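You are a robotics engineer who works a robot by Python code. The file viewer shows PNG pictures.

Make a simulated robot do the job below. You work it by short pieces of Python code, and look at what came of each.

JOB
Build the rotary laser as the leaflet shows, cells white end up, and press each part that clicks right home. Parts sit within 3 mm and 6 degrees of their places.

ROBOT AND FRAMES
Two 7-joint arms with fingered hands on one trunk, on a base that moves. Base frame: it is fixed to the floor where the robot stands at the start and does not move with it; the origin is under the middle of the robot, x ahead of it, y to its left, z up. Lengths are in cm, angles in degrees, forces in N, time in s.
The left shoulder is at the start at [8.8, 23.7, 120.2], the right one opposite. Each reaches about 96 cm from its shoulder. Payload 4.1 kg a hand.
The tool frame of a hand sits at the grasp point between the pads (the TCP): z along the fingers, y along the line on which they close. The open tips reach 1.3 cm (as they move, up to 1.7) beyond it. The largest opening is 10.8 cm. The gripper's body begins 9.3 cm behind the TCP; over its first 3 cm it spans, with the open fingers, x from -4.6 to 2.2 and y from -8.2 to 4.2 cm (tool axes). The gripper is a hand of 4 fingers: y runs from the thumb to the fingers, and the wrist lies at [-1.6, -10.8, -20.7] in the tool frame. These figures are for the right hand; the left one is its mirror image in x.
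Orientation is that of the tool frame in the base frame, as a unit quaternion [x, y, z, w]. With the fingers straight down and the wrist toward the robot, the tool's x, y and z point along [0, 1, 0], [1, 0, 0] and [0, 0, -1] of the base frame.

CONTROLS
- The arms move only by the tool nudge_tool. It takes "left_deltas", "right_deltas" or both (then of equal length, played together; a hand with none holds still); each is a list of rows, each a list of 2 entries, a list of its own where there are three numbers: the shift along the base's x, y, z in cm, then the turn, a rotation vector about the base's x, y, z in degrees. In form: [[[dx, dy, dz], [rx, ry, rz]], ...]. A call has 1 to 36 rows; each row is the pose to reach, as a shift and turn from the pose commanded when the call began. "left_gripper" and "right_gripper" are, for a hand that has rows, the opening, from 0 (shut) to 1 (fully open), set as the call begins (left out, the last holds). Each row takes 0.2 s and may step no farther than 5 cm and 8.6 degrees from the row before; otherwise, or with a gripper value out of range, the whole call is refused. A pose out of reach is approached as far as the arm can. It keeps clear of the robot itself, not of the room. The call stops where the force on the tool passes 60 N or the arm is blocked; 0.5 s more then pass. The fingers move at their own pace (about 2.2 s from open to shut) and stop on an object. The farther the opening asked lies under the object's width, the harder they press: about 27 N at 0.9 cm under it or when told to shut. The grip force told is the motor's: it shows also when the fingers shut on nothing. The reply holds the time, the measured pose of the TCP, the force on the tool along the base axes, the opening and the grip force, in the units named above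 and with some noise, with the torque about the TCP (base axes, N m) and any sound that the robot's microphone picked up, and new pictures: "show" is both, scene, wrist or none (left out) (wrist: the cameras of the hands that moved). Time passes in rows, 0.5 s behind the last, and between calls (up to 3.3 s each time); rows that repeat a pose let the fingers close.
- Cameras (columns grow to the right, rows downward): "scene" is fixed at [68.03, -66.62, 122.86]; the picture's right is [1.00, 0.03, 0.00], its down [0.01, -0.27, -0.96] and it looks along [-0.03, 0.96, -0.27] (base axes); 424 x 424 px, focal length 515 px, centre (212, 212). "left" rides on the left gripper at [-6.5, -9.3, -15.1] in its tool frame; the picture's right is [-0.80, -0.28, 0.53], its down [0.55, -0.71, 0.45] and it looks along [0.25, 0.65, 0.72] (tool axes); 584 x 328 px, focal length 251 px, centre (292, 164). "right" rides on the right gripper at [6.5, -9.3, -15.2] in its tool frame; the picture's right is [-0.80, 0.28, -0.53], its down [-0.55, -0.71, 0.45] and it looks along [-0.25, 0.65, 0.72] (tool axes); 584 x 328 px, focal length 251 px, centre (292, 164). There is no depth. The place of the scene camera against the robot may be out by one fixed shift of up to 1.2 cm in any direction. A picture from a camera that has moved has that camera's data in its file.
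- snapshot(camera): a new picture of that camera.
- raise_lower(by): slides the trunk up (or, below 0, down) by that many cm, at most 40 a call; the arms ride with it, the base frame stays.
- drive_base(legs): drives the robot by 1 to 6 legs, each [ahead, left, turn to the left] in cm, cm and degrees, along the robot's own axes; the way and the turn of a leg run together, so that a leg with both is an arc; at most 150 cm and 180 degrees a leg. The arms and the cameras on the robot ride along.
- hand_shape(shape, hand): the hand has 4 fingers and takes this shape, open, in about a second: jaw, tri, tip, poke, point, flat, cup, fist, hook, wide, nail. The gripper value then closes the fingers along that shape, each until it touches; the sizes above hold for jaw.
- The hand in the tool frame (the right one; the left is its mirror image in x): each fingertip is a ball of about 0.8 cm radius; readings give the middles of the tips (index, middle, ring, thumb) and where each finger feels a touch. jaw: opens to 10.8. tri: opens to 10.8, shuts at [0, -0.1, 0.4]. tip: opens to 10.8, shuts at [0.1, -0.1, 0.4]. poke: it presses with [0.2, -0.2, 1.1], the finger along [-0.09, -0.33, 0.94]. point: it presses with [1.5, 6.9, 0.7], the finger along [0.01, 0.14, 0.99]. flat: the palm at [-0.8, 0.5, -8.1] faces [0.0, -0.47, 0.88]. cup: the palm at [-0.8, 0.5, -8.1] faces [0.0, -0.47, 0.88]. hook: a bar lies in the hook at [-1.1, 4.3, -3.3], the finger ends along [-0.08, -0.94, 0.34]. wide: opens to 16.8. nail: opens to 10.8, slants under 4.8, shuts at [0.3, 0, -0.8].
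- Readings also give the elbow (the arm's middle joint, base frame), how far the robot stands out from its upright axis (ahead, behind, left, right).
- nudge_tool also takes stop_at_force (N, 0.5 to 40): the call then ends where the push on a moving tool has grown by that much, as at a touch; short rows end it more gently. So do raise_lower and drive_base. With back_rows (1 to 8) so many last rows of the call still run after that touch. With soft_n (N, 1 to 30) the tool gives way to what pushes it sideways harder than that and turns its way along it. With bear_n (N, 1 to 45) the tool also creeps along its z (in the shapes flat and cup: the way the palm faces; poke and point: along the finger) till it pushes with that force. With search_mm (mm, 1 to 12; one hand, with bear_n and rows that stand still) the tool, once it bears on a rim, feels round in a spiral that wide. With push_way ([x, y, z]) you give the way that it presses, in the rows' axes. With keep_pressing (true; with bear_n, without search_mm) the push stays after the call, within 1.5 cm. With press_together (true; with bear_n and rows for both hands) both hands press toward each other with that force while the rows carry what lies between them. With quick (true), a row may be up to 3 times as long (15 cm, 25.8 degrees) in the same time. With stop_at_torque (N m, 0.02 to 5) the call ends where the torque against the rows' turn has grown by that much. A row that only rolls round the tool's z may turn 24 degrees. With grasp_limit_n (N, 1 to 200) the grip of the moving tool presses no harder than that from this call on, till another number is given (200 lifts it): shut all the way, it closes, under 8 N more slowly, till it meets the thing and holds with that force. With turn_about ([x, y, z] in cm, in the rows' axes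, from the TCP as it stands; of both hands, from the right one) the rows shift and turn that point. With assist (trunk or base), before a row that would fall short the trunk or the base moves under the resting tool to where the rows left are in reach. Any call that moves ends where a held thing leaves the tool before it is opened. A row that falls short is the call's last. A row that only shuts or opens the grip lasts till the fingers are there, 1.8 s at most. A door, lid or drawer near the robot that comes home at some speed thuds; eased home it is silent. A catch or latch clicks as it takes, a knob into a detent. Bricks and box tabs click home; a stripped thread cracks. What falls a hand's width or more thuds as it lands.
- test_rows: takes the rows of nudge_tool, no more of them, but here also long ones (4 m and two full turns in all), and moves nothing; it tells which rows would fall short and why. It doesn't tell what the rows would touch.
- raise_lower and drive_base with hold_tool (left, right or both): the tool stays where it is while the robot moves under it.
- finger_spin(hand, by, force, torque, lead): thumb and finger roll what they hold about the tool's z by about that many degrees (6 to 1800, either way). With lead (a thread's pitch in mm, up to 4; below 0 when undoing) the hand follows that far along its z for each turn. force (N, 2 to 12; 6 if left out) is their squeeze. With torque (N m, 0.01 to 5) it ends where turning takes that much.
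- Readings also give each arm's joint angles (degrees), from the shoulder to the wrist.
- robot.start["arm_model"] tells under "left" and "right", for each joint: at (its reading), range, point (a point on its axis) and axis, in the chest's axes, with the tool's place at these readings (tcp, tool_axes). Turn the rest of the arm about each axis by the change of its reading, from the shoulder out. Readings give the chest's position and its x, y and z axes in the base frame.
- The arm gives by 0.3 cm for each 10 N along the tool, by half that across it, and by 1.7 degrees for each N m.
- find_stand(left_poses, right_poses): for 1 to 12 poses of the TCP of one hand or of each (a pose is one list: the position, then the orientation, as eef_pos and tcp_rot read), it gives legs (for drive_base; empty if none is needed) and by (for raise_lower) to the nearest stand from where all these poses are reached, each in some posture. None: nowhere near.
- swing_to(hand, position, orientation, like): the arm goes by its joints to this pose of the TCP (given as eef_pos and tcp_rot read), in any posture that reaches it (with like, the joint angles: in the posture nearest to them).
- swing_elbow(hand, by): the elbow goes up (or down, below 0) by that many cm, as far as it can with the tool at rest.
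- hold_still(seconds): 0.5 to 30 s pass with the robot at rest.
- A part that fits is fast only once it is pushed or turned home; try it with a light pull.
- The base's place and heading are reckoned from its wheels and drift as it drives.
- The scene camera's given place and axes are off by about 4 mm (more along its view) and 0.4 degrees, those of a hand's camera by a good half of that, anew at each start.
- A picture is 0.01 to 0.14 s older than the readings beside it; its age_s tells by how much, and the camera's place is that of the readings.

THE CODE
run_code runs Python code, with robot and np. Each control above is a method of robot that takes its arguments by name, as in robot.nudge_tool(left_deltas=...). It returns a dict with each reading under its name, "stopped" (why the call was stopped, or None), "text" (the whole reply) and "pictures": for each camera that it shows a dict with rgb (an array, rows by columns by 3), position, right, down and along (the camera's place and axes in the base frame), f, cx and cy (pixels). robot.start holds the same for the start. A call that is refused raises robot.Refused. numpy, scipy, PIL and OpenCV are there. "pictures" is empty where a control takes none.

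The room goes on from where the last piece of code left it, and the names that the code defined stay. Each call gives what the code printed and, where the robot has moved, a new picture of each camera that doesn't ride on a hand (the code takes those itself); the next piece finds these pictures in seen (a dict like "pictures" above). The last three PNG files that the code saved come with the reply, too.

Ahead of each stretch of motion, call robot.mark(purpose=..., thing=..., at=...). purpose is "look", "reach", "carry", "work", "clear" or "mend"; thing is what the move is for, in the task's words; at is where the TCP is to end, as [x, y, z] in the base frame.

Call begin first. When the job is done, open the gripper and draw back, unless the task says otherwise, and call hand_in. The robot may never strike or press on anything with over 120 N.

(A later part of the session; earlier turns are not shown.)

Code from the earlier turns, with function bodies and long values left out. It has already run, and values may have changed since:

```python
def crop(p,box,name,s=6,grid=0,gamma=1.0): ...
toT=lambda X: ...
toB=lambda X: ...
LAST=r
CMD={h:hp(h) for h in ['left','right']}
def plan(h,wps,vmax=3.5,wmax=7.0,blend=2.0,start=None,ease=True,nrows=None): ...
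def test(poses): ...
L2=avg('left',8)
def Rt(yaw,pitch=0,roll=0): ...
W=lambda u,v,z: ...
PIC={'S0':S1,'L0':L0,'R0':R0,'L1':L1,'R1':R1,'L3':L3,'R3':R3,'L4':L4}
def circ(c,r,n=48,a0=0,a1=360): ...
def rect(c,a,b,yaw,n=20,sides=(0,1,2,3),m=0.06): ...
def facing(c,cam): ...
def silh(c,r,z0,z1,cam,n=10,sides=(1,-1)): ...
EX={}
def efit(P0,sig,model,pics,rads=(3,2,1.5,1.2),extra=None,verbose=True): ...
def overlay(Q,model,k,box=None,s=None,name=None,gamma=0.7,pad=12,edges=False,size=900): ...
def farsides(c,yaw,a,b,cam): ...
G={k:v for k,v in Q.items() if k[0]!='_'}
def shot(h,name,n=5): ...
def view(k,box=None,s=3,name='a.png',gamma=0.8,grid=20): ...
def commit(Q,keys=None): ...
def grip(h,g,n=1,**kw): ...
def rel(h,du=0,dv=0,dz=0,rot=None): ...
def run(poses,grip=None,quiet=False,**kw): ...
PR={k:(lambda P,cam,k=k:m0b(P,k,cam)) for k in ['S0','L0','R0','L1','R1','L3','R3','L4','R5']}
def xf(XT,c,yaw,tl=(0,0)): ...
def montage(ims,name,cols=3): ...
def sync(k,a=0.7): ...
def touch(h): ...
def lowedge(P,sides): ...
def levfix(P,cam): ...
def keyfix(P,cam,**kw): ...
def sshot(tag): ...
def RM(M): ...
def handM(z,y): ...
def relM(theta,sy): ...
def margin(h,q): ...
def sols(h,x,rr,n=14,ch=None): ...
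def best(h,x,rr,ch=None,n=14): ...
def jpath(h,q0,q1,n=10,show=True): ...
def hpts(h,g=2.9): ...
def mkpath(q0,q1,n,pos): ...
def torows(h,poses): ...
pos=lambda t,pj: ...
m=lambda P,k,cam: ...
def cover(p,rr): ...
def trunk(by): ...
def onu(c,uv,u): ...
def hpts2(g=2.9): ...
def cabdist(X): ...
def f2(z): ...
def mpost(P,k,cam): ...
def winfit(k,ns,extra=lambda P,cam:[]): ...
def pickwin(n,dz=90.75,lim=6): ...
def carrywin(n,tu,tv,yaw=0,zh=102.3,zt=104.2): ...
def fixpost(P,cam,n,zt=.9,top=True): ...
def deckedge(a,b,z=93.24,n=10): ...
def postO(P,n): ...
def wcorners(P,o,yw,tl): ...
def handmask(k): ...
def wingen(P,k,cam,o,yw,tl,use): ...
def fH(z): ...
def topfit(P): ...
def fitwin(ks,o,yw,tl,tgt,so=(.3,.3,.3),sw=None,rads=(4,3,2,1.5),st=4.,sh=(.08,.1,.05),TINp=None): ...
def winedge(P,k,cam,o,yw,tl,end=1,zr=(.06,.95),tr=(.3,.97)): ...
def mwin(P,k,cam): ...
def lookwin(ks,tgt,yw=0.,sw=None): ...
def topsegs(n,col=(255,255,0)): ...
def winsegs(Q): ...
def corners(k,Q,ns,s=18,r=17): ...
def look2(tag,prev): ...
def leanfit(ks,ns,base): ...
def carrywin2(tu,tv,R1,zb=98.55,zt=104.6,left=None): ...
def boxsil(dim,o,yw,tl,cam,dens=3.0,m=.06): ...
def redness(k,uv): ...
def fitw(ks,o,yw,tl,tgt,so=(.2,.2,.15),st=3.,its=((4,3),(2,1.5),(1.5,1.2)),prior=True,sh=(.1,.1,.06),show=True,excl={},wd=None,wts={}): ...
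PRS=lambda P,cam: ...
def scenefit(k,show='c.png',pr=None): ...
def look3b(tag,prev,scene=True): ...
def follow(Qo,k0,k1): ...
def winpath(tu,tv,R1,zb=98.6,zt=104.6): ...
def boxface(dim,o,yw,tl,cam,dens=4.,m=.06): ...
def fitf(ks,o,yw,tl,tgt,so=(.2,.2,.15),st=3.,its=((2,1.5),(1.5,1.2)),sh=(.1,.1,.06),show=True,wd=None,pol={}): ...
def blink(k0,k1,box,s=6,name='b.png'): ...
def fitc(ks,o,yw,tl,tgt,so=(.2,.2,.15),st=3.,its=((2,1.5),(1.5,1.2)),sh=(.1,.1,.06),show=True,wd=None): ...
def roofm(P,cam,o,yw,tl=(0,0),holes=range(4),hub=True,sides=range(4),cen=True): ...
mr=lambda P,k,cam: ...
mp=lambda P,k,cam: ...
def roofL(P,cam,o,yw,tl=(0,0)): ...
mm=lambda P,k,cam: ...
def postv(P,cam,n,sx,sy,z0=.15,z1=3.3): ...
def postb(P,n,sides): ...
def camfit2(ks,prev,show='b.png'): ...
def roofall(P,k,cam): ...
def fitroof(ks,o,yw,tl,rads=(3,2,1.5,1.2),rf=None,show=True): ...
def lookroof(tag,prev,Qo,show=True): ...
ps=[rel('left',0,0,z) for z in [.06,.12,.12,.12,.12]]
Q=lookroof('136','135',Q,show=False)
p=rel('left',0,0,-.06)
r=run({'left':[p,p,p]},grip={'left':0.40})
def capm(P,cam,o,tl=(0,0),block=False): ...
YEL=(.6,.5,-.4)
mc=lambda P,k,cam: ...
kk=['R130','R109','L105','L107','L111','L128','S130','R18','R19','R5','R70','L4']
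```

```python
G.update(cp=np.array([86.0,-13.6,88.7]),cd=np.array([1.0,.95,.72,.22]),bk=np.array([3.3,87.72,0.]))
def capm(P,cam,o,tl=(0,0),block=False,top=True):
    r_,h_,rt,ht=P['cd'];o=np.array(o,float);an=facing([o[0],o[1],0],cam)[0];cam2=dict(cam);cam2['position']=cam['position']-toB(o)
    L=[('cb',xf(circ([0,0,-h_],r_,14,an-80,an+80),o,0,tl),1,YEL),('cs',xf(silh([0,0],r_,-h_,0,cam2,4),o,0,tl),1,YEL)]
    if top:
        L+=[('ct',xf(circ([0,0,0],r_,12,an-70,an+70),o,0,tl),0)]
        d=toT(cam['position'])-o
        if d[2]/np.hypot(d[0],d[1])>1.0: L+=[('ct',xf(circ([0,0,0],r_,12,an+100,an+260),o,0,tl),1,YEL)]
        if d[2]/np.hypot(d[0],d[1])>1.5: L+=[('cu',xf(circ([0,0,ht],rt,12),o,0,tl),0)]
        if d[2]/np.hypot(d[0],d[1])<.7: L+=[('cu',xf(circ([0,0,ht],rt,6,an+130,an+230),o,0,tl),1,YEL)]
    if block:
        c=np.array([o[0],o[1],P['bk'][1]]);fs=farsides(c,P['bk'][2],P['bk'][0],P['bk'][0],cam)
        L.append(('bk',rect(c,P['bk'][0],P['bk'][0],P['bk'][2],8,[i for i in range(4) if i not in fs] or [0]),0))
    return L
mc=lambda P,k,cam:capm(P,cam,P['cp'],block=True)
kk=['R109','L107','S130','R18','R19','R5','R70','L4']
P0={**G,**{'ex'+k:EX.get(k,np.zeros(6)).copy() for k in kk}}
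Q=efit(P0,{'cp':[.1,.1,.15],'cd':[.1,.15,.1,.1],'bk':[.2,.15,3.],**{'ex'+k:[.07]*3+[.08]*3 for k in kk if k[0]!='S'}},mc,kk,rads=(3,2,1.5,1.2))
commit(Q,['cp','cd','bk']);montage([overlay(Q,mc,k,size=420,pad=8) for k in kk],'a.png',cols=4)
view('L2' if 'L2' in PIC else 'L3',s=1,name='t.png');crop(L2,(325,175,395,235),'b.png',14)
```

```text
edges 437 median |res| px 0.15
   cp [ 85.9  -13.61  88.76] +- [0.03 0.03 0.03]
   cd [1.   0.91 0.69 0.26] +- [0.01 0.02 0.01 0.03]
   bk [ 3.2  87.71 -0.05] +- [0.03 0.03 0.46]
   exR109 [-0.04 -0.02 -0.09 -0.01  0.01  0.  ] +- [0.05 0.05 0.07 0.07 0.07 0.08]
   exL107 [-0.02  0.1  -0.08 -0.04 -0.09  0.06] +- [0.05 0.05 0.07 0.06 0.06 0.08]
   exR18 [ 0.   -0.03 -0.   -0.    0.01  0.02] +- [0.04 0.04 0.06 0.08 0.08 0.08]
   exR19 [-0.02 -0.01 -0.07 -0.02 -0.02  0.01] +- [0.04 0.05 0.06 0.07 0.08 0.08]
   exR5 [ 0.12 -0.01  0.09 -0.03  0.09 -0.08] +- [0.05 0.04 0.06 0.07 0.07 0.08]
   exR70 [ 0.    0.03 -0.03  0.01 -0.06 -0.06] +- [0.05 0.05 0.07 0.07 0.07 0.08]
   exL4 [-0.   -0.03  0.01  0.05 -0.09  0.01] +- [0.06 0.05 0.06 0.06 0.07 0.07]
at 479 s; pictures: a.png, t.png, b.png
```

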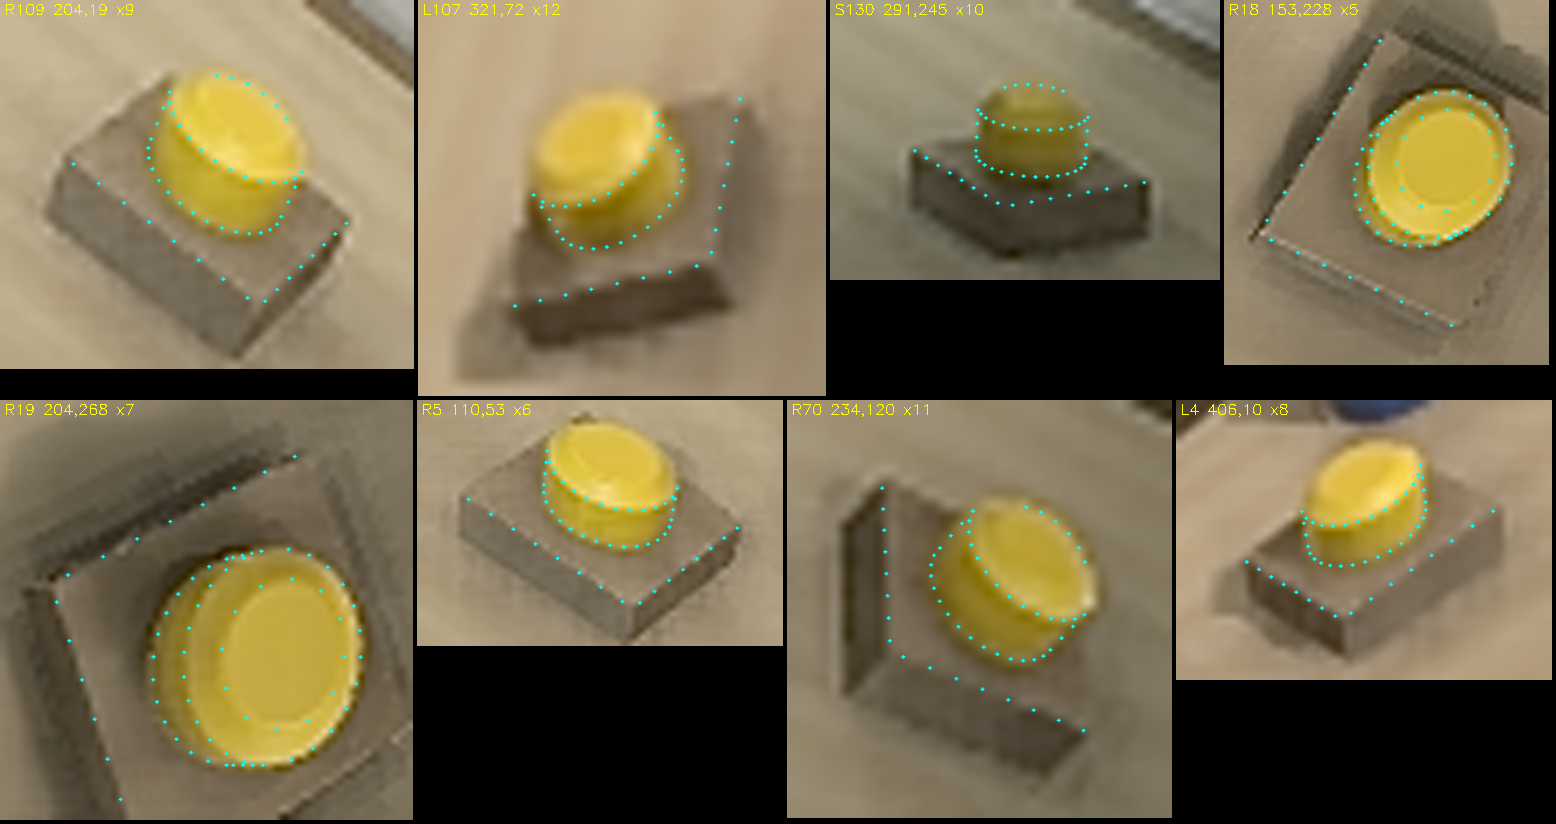

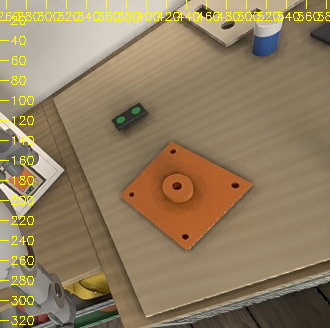

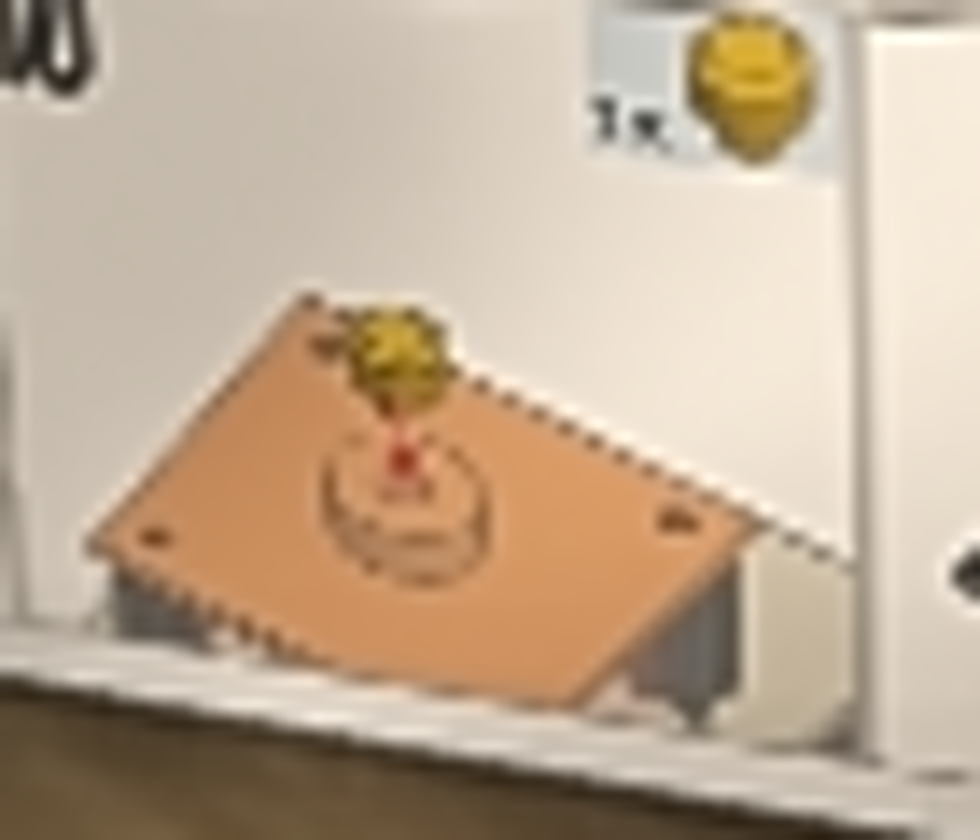

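```python
sync('L136');sync('R136')
CY=60.;cp=G['cp'];tc=toT(W(cp[0],cp[1],0)-Rt(CY).apply([0,-0.05,0]))
robot.mark(purpose="reach",thing="the yellow cap",at=W(tc[0],tc[1],89.17).tolist())
pl=plan('left',[(*rel('left',0,0,2.8),1.4),(W(69,10,104),Rt(-55),3)],blend=1.6)
pr=plan('right',[(W(tc[0]-1,tc[1],96),Rt(CY+4)),(W(tc[0],tc[1],94),Rt(CY),2),(W(tc[0],tc[1],91.2),Rt(CY),1.5)],vmax=3,wmax=6,blend=2)
t=test({'right':pr,'left':pl});assert 'every row' in t['text']
print('hand max u',max(toT(p[0]+p[1].apply(hpts('right')))[:,0].max() for p in pr))
r=run({'right':pr,'left':pl},grip={'right':0.3})
shot('left','L137');shot('right','R137');sshot('137')
view('R137',(160,120,400,328),s=4,name='a.png');view('L137',(254,0,584,230),s=4,name='b.png');view('S137',(110,160,360,310),s=6,name='c.png');print(LAST['right_fingertips'])
```

```text
sync left [ 0.09 -0.17  0.03] [0.16 0.1  0.07]
sync right [ 0.15 -0.07  0.03] [-0.29  0.31  0.13]
9 rows: every row is in reach
left fingertips at the last pose, as now bent (base frame): [[61.0, 34.9, 103.5], [62.0, 36.6, 103.5], [59.7, 39.9, 110.0], [56.6, 39.0, 103.7]]
right fingertips at the last pose, as now bent (base frame): [[83.0, 24.0, 90.8], [84.9, 23.8, 90.9], [86.5, 21.5, 97.3], [83.7, 21.1, 90.9]]
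hand max u 92.83574758921799
t=481.6 right T[ 85.76 -13.6   91.27] cmd[ 85.93 -13.57  91.2 ] yaw 60.2 z[-0.01 -0.   -1.  ] F[-0.15 -0.59 -0.1 ] tq[-0.01  0.    0.01] gap 2.78 gf 0.1 q[89, 28, -133, 76, 46, 7, 62] el[ 62. -39. 135.]
t=481.6 left T[ 69.02  10.06 103.96] cmd[ 69.  10. 104.] yaw -55.0 z[-0. -0. -1.] F[ 0.21  0.23 -0.2 ] tq[ 0.04  0.02 -0.01] gap 4.14 gf 0.1 q[26, 52, -28, 129, 62, -74, 4] el[ 39.  41. 114.]
[[0.95, 2.38, 0.48], [-0.92, 2.28, 0.37], [-2.75, -0.74, -6.01], [-0.26, -2.46, 0.43]]
at 482 s; pictures: scene, a.png, b.png, c.png
```

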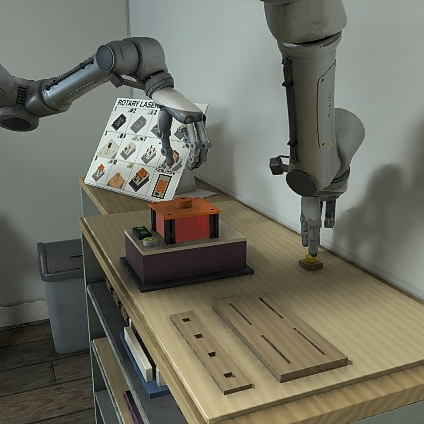

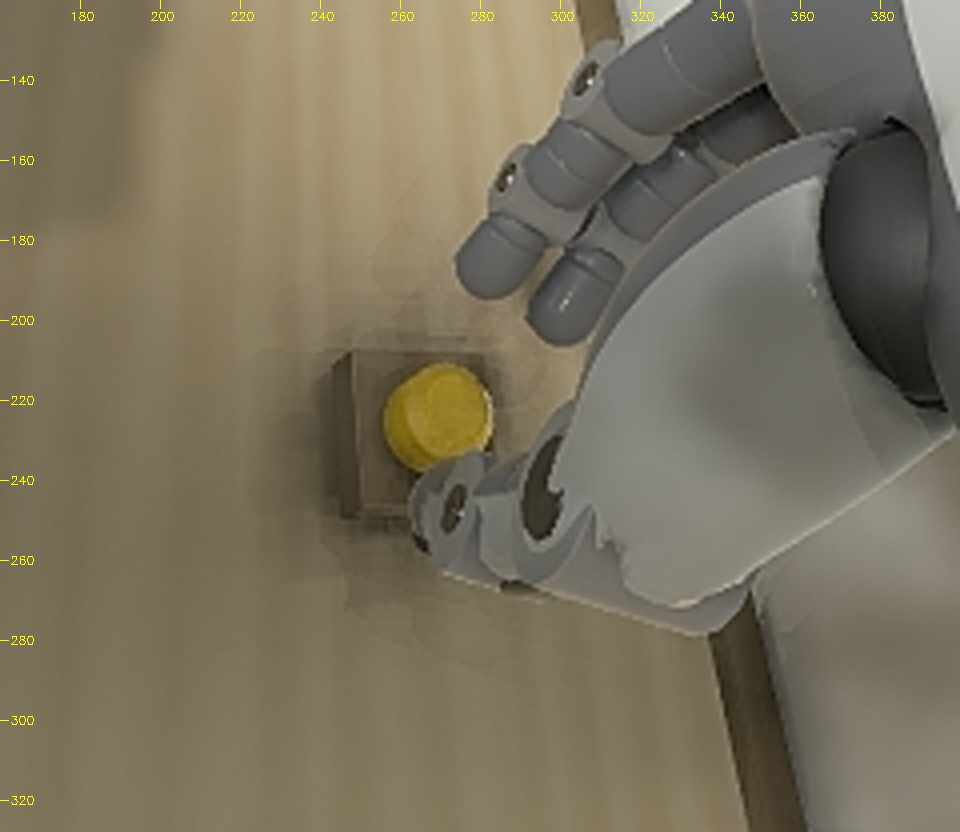

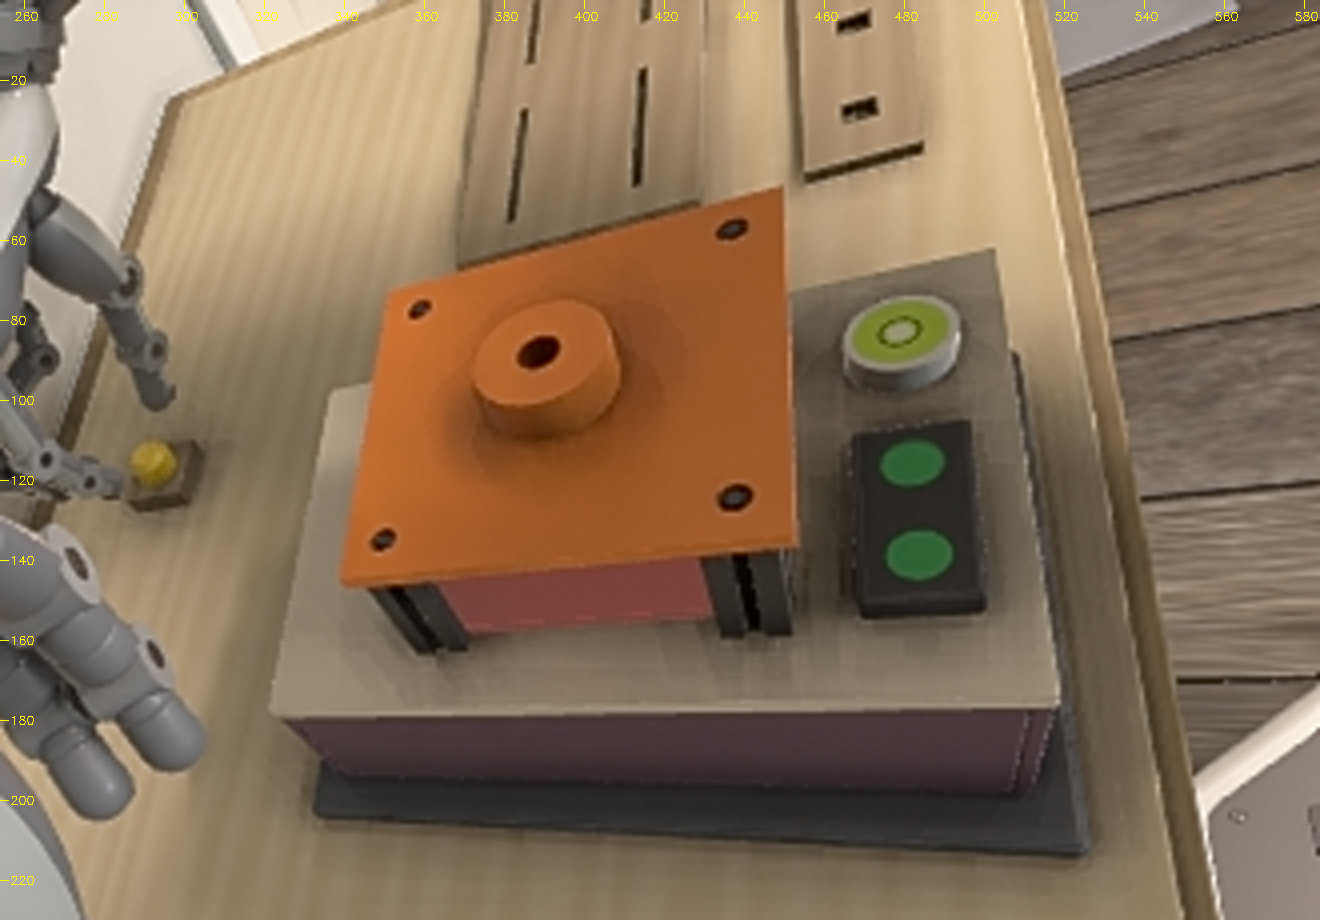

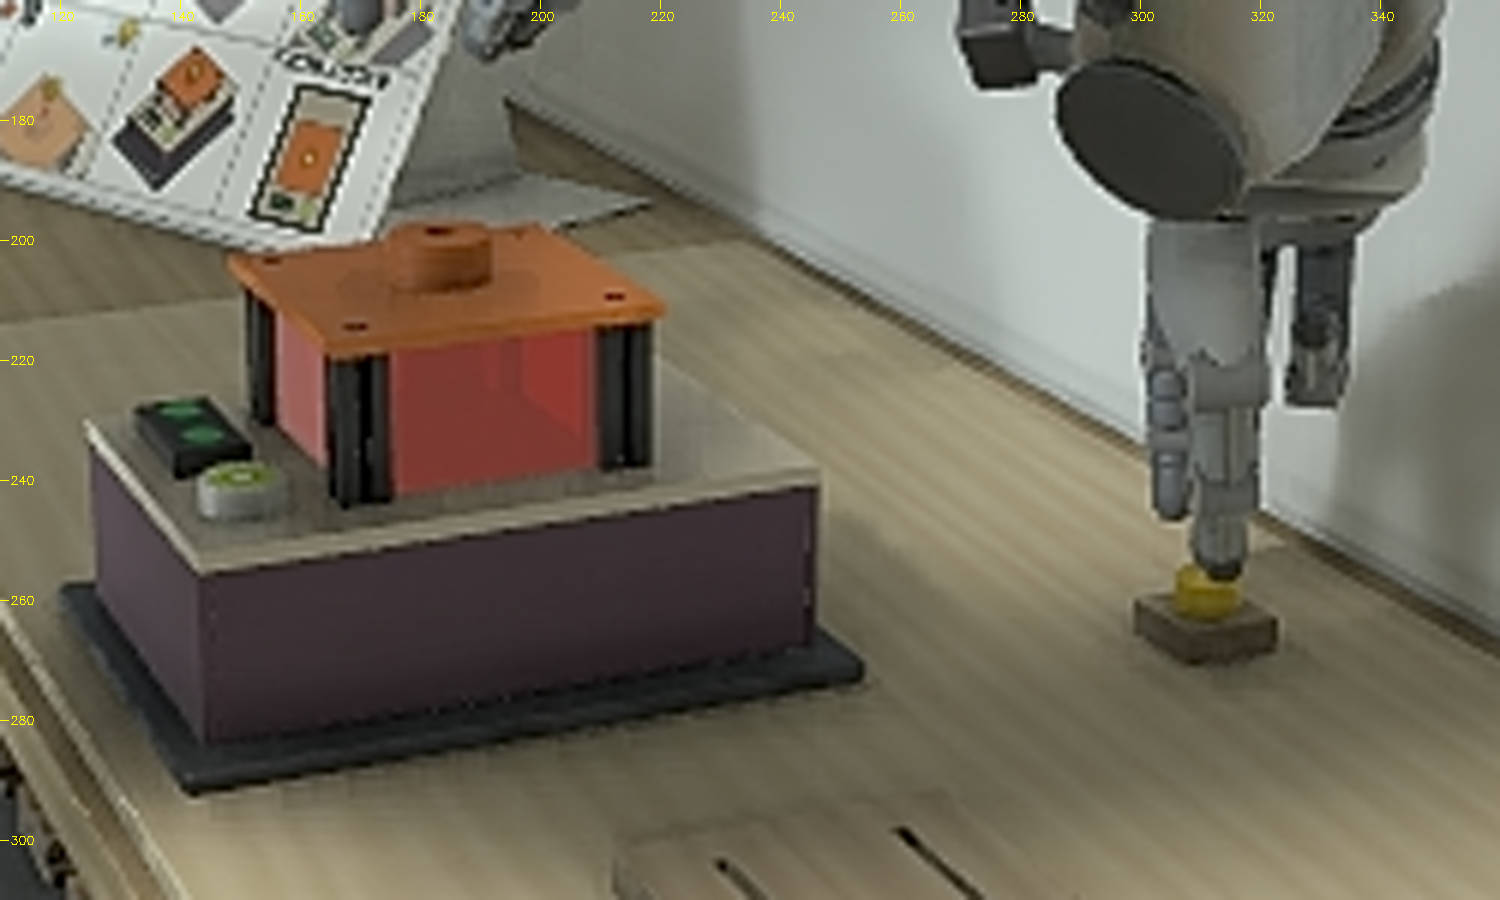

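```python
def capR(P,cam):
    r_,h_,rt,ht=P['cd'];o=P['cp'];c=np.array([o[0],o[1],P['bk'][1]]);a=P['bk'][0];an=facing([o[0],o[1],0],cam)[0]
    return [('cb',xf(circ([0,0,-h_],r_,12,an-85,an+35),o,0),1,YEL),('ct',xf(circ([0,0,0],r_,12,an+130,an+265),o,0),1,YEL),('bk',rect(c,a,a,0,10,(1,2)),0)]
PR['R137']=lambda P,cam:capR(P,cam)+lowedge(P,(3,))[:0]+[deckedge((73.84,-10.9),(73.84,-1),n=12)]
G['rz']=np.array([64.32,-4.6,98.34])
PR['L137']=lambda P,cam:roofm(P,cam,P['rz'],0.08,hub=False,sides=(0,2,3))+keyfix(P,cam)+levfix(P,cam)+lowedge(P,(1,))
camfit2(['R137','L137'],[None,None]);view('R137',(0,0,584,328),s=2,name='a.png')
```

```text
edges 285 median |res| px 0.16
   exR137 [ 0.04 -0.07 -0.16  0.03  0.03 -0.04] +- [0.04 0.04 0.03 0.1  0.11 0.11]
   exL137 [-0.06  0.04 -0.01  0.03  0.01  0.1 ] +- [0.04 0.04 0.03 0.08 0.09 0.06]
R137 vTCP [ 85.89 -13.63  91.31] [ 0.02  0.34 60.14]
L137 vTCP [ 69.03   9.94 103.93] [ -0.14  -0.   -55.21]
at 482 s; pictures: b.png, a.png
```

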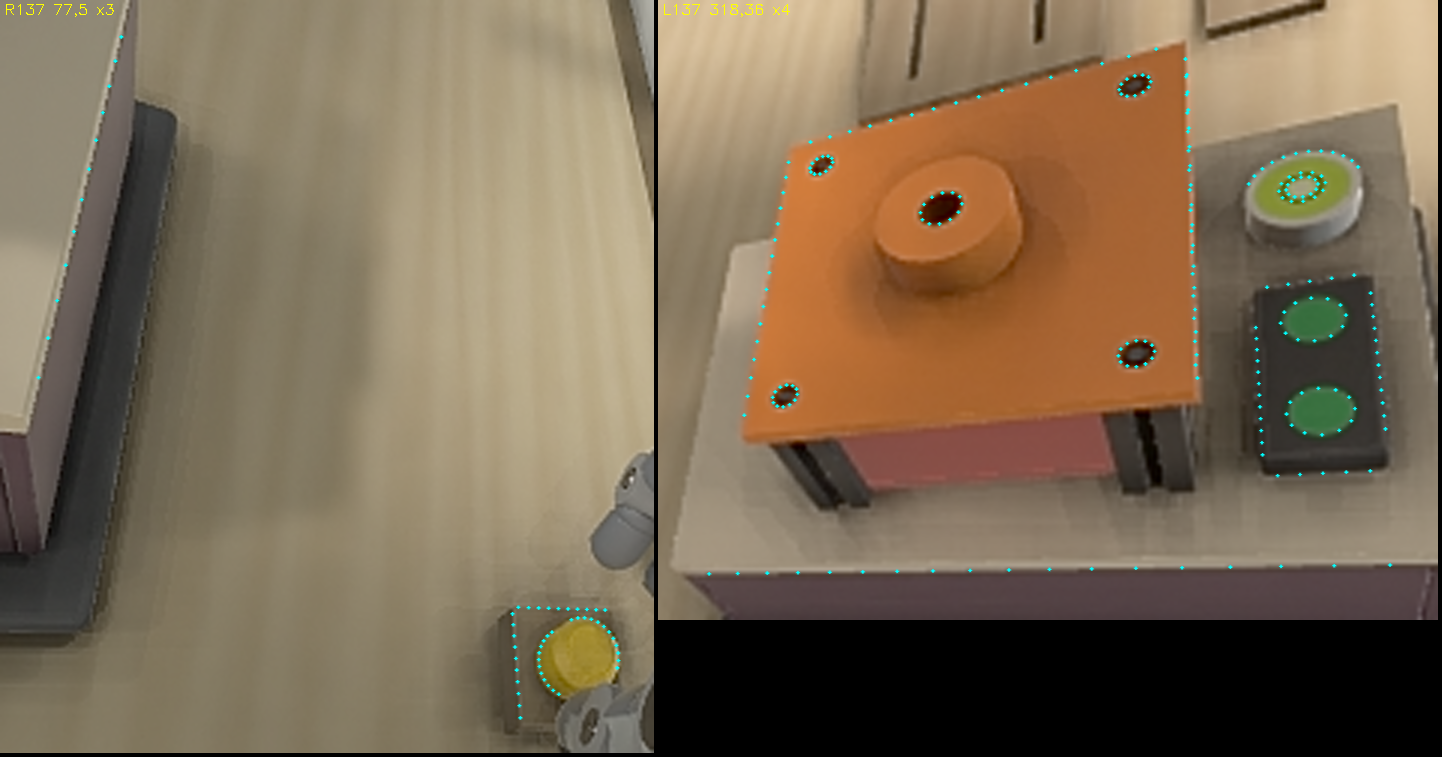

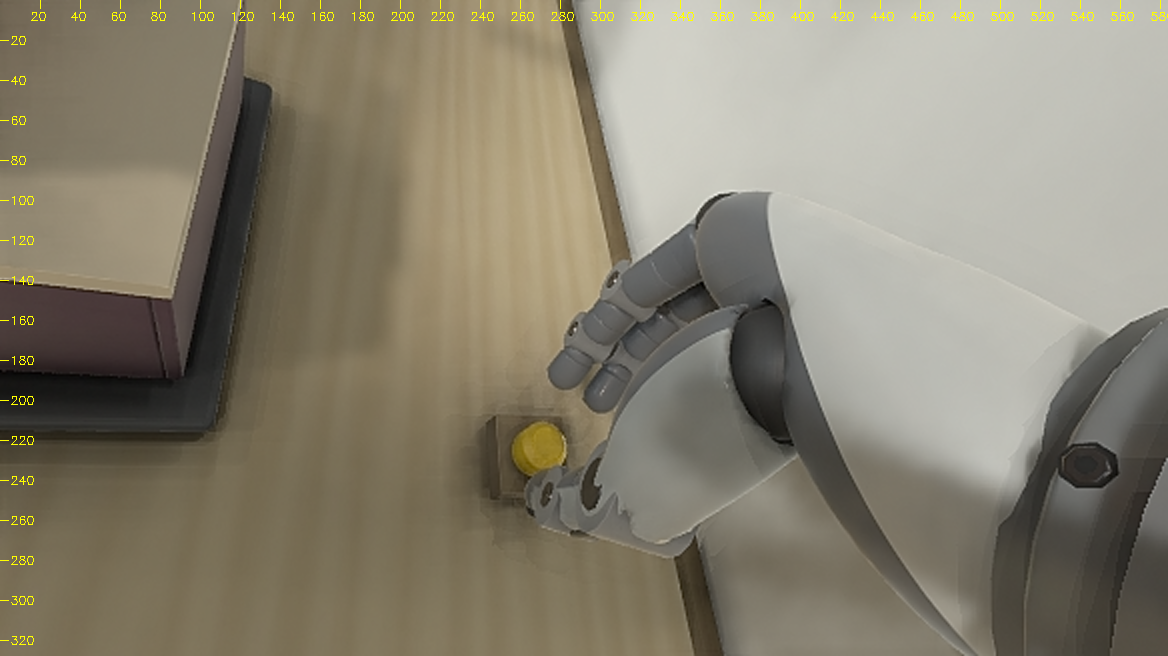

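```python
sync('R137')
r=run({'right':plan('right',[(W(cp[0],cp[1],89.7),Rt(CY),.9),(W(cp[0],cp[1],89.15),Rt(CY),.28)],blend=1)},stop_at_force=3)
r=grip('right',0.0,n=4,grasp_limit_n=5);print(r['right_fingertips']);touch('right')
shot('right','R138');sshot('138');shot('left','L138')
montage([view('R138',(230,160,330,260),s=7),view('S138',(285,225,340,280),s=12)],'a.png')
```

```text
sync right [-0.04 -0.06  0.11] [-0.15  0.29  0.14]
t=483.2 right T[ 85.86 -13.55  89.26] cmd[ 85.9  -13.61  89.15] yaw 59.9 z[ 0.01  0.   -1.  ] F[ 0.41 -0.07  1.1 ] tq[ 0.02 -0.04  0.02] gap 2.91 gf 0.1 q[86, 28, -130, 74, 45, 6, 60] el[ 61. -40. 133.]
  > right_touch: [-, [-0.45, 2.03, 1.19], -, -]
t=484.9 right T[ 85.85 -13.55  89.28] cmd[ 85.9  -13.61  89.15] yaw 60.3 z[ 0.  0. -1.] F[0.97 1.43 3.1 ] tq[-0.01  0.02  0.01] gap 1.21 gf 6.0 q[86, 28, -130, 74, 45, 6, 60] el[ 61. -40. 133.]
  > right_mean force: [0.64, 1.16, 3.27]
  > right_touch: [[0.54, 1.27, 1.23], [-0.75, 0.84, 0.44], -, [0.09, -1.54, 0.8]]
[[0.95, 1.32, 0.53], [-0.9, 1.2, 0.4], [-2.67, -0.68, -6.4], [-0.01, -1.73, 0.29]]
right touch (array([ 0.29, -0.13]), np.float64(1.4231209228216015)) [[0.95, 1.32, 0.53], [-0.9, 1.2, 0.4], [-2.67, -0.68, -6.4], [-0.01, -1.73, 0.29]]
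at 485 s; pictures: scene, a.png
```

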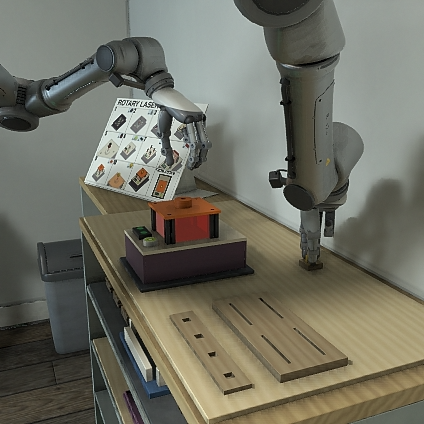

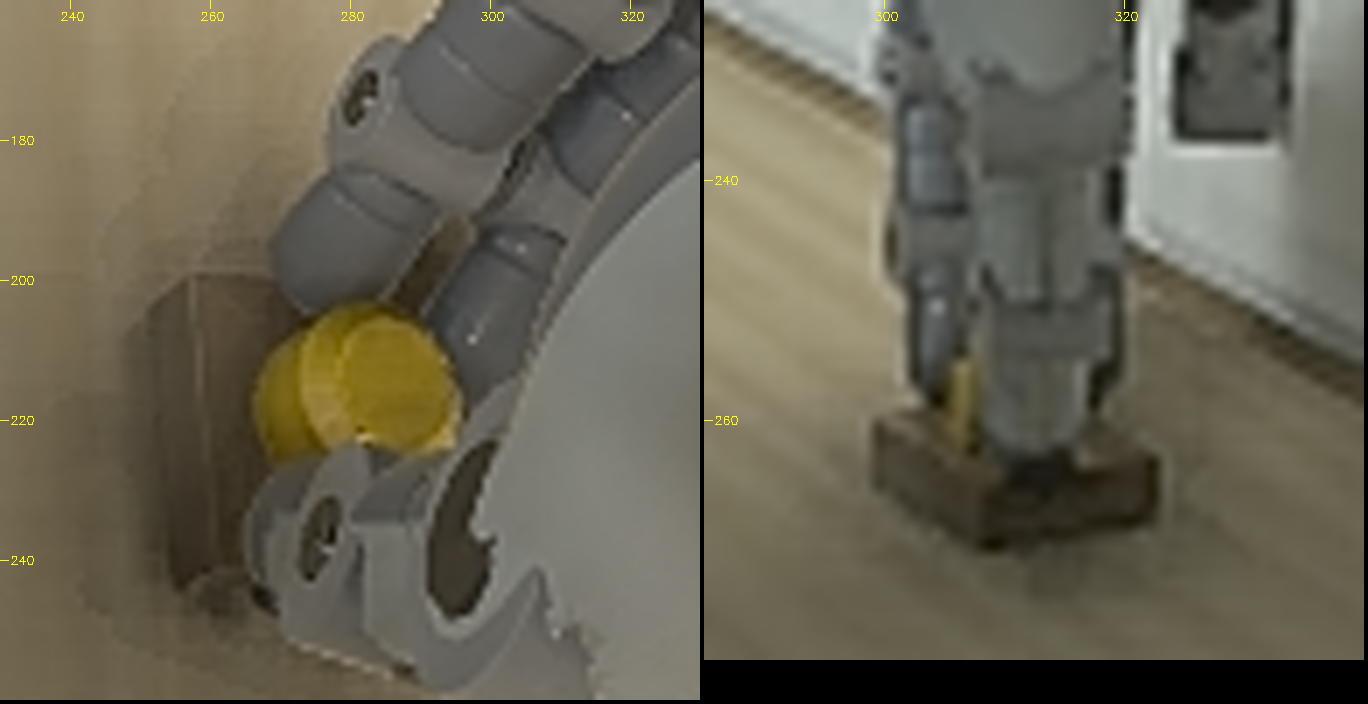

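```python
p=rel('right',0,0,.13)
r=run({'right':[p,p,p]},grip={'right':0.0},grasp_limit_n=5);print(r['right_fingertips']);touch('right')
shot('right','R139');sshot('139')
montage([view('R139',(230,160,330,260),s=7),view('S139',(285,225,340,280),s=12)],'a.png')
```

```text
t=485.9 right T[ 85.86 -13.68  89.22] cmd[ 85.9  -13.61  89.28] yaw 60.3 z[ 0. -0. -1.] F[0.76 0.97 1.4 ] tq[ 0.   -0.02  0.01] gap 1.0 gf 3.2 q[86, 28, -130, 74, 45, 6, 60] el[ 61. -40. 133.]
  > right_mean force: [0.34, 1.12, 0.94]
  > right_touch: [[0.63, 1.2, 0.99], [-0.6, 0.61, 0.38], -, [-0.06, -1.22, 0.59]]
[[0.95, 1.32, 0.53], [-1.04, 1.19, 0.43], [-2.69, -0.54, -6.79], [-0.06, -1.7, 0.44]]
right touch (array([ 0.48, -0.07]), np.float64(1.2745670466563876)) [[0.95, 1.32, 0.53], [-1.04, 1.19, 0.43], [-2.69, -0.54, -6.79], [-0.06, -1.7, 0.44]]
at 486 s; pictures: scene, a.png
```

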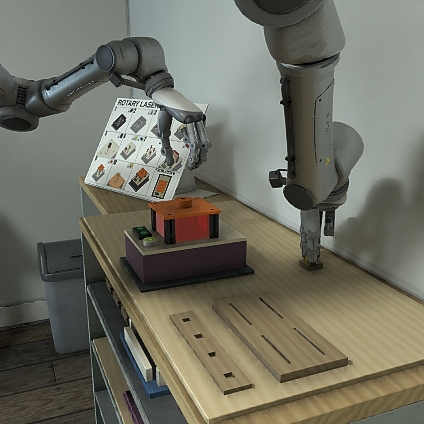

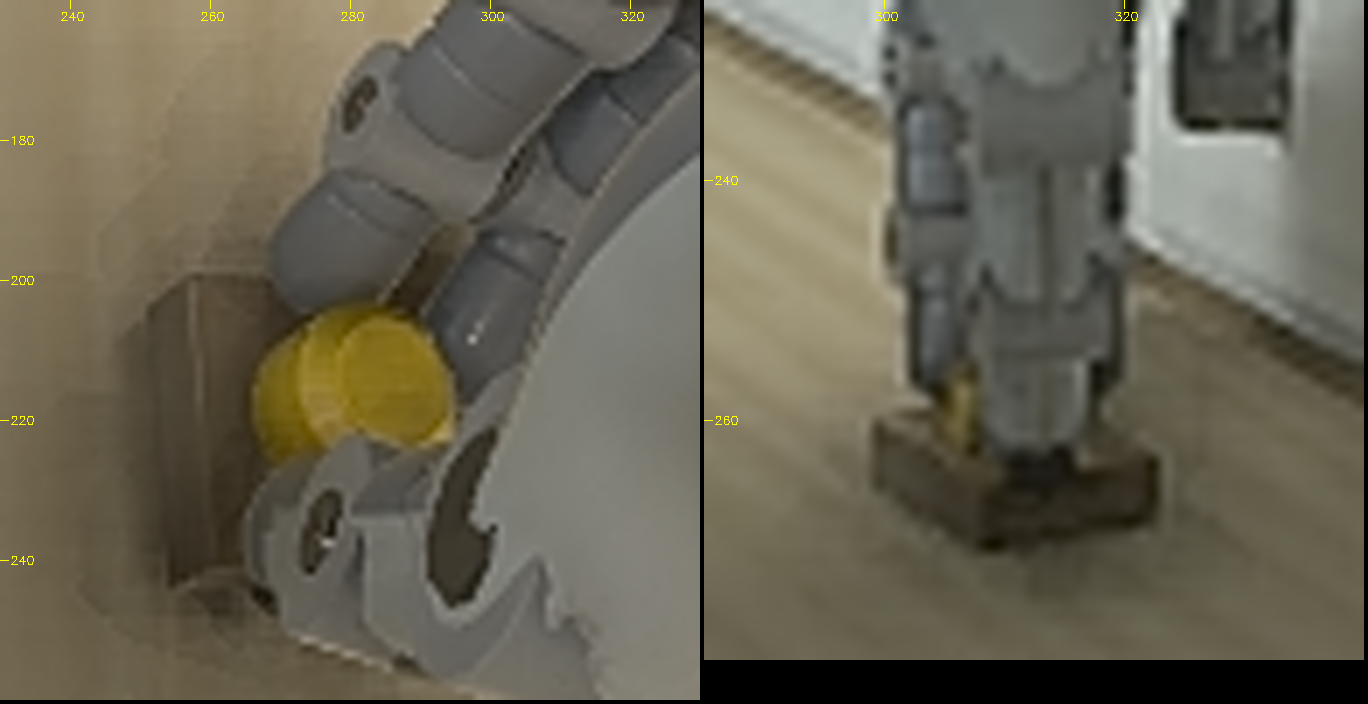

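```python
robot.mark(purpose="carry",thing="the yellow cap",at=W(64.32,-4.6,101.1).tolist())
ps=[rel('right',0,0,z) for z in [.12,.28,.5,.8,1.15,1.5]]
r=run({'right':ps});print(r['right_fingertips']);touch('right')
shot('right','R140');sshot('140');shot('left','L140')
montage([view('R140',(230,160,330,260),s=7),view('S140',(285,225,340,280),s=12),view('L140',(265,85,320,140),s=10)],'a.png')
```

```text
t=487.5 right T[ 85.91 -13.68  90.77] cmd[ 85.9  -13.61  90.78] yaw 60.0 z[ 0.  0. -1.] F[-0.41  0.07 -0.5 ] tq[ 0.05  0.01 -0.02] gap 1.19 gf 4.5 q[88, 29, -131, 76, 45, 6, 60] el[ 62. -40. 134.]
  > right_touch: [[0.62, 0.69, 0.55], [-0.64, 0.65, 0.44], -, [-0.06, -0.99, 0.25]]
[[0.88, 1.16, 0.48], [-0.91, 1.13, 0.39], [-2.69, -0.54, -6.79], [-0.01, -1.69, 0.28]]
right touch (array([ 0.01, -0.04]), np.float64(0.9510099280927145)) [[0.88, 1.16, 0.48], [-0.91, 1.13, 0.39], [-2.69, -0.54, -6.79], [-0.01, -1.69, 0.28]]
at 487 s; pictures: scene, a.png
```

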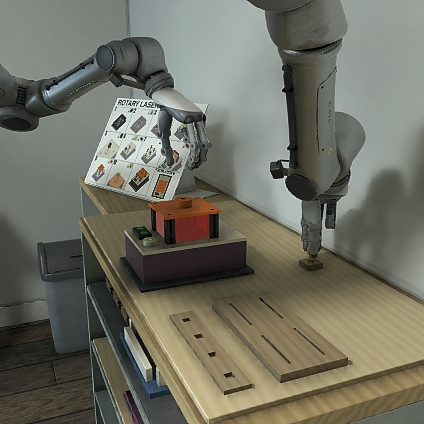

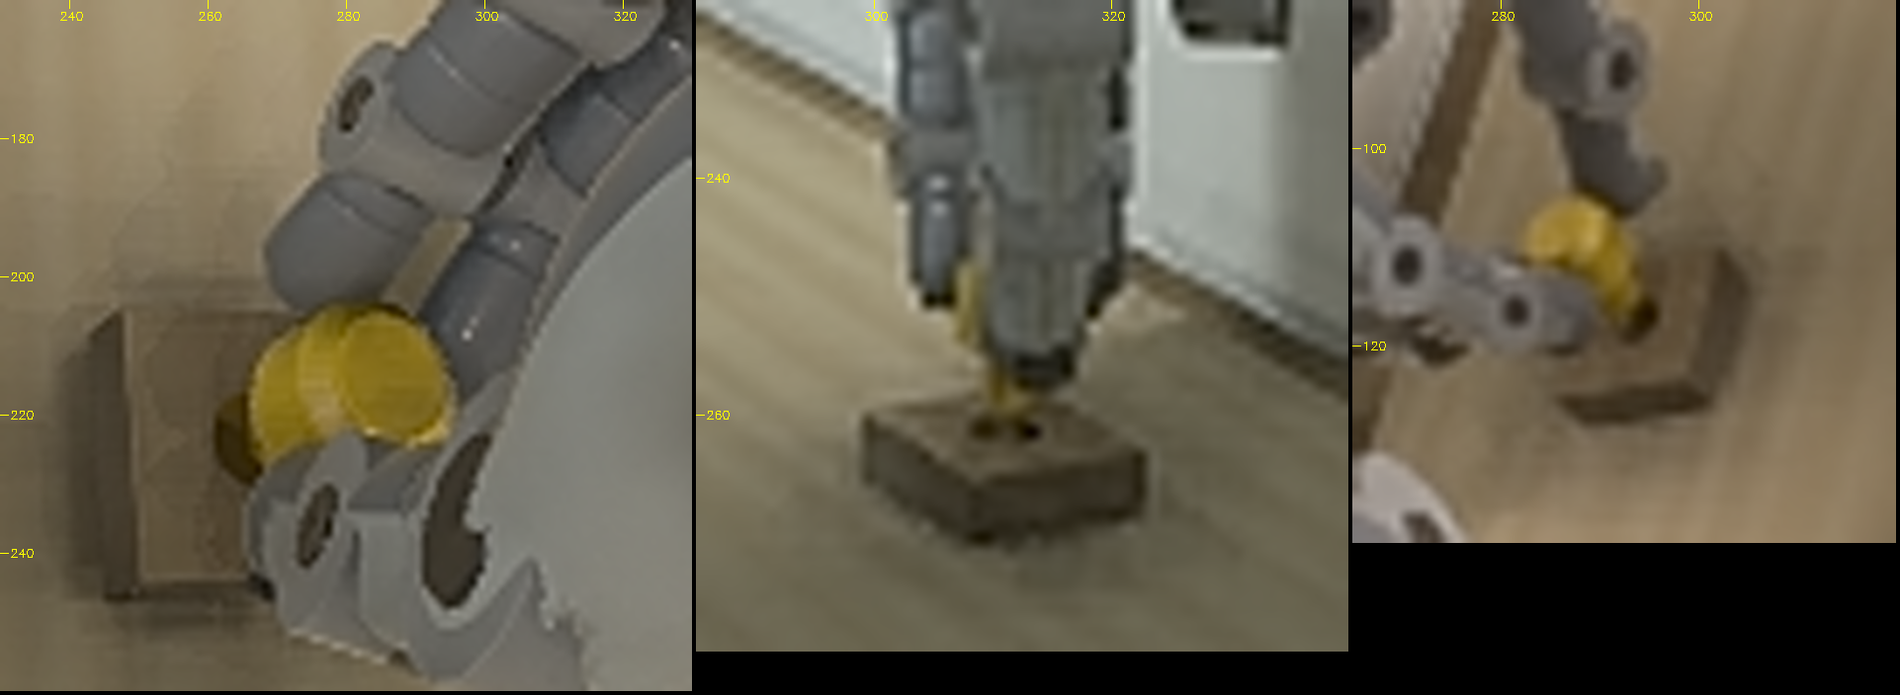

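```python
c,cr=CMD['right'];u,v,z=toT(c);R1=Rt(20)
wp=[(W(u-1,v+.3,96),Rt(58),2.8),(W(77,-9.5,104.6),Rt(42),3.6),(W(64.9,-4.8,104.8),R1,3.4),(W(64.35,-4.6,102.75),R1,1.1)]
ps=plan('right',wp,wmax=6.5,blend=2);t=test({'right':ps});assert 'every row' in t['text']
r=run({'right':ps});print(r['right_fingertips'])
shot('right','R141');sshot('141');shot('left','L141')
view('R141',(120,120,380,328),s=5,name='a.png');montage([view('L141',(340,20,460,140),s=7),view('S141',(150,160,220,230),s=12)],'b.png')
```

```text
14 rows: every row is in reach
right fingertips at the last pose, as now bent (base frame): [[60.7, 23.6, 102.3], [62.0, 22.2, 102.4], [62.0, 19.7, 109.6], [59.3, 20.8, 102.5]]
t=490.6 right T[ 64.16  -4.61 102.62] cmd[ 64.35  -4.6  102.75] yaw 20.0 z[-0. -0. -1.] F[-0.02 -0.54 -0.4 ] tq[ 0.    0.01 -0.02] gap 1.15 gf 5.0 q[89, 31, -108, 128, 30, -72, 115] el[ 61. -40. 137.]
  > right_touch: [[0.61, 0.73, 0.54], [-0.64, 0.75, 0.42], -, [0.0, -1.01, 0.27]]
[[0.88, 1.16, 0.48], [-0.91, 1.13, 0.39], [-2.65, -0.47, -6.91], [-0.01, -1.69, 0.28]]
at 491 s; pictures: scene, a.png, b.png
```

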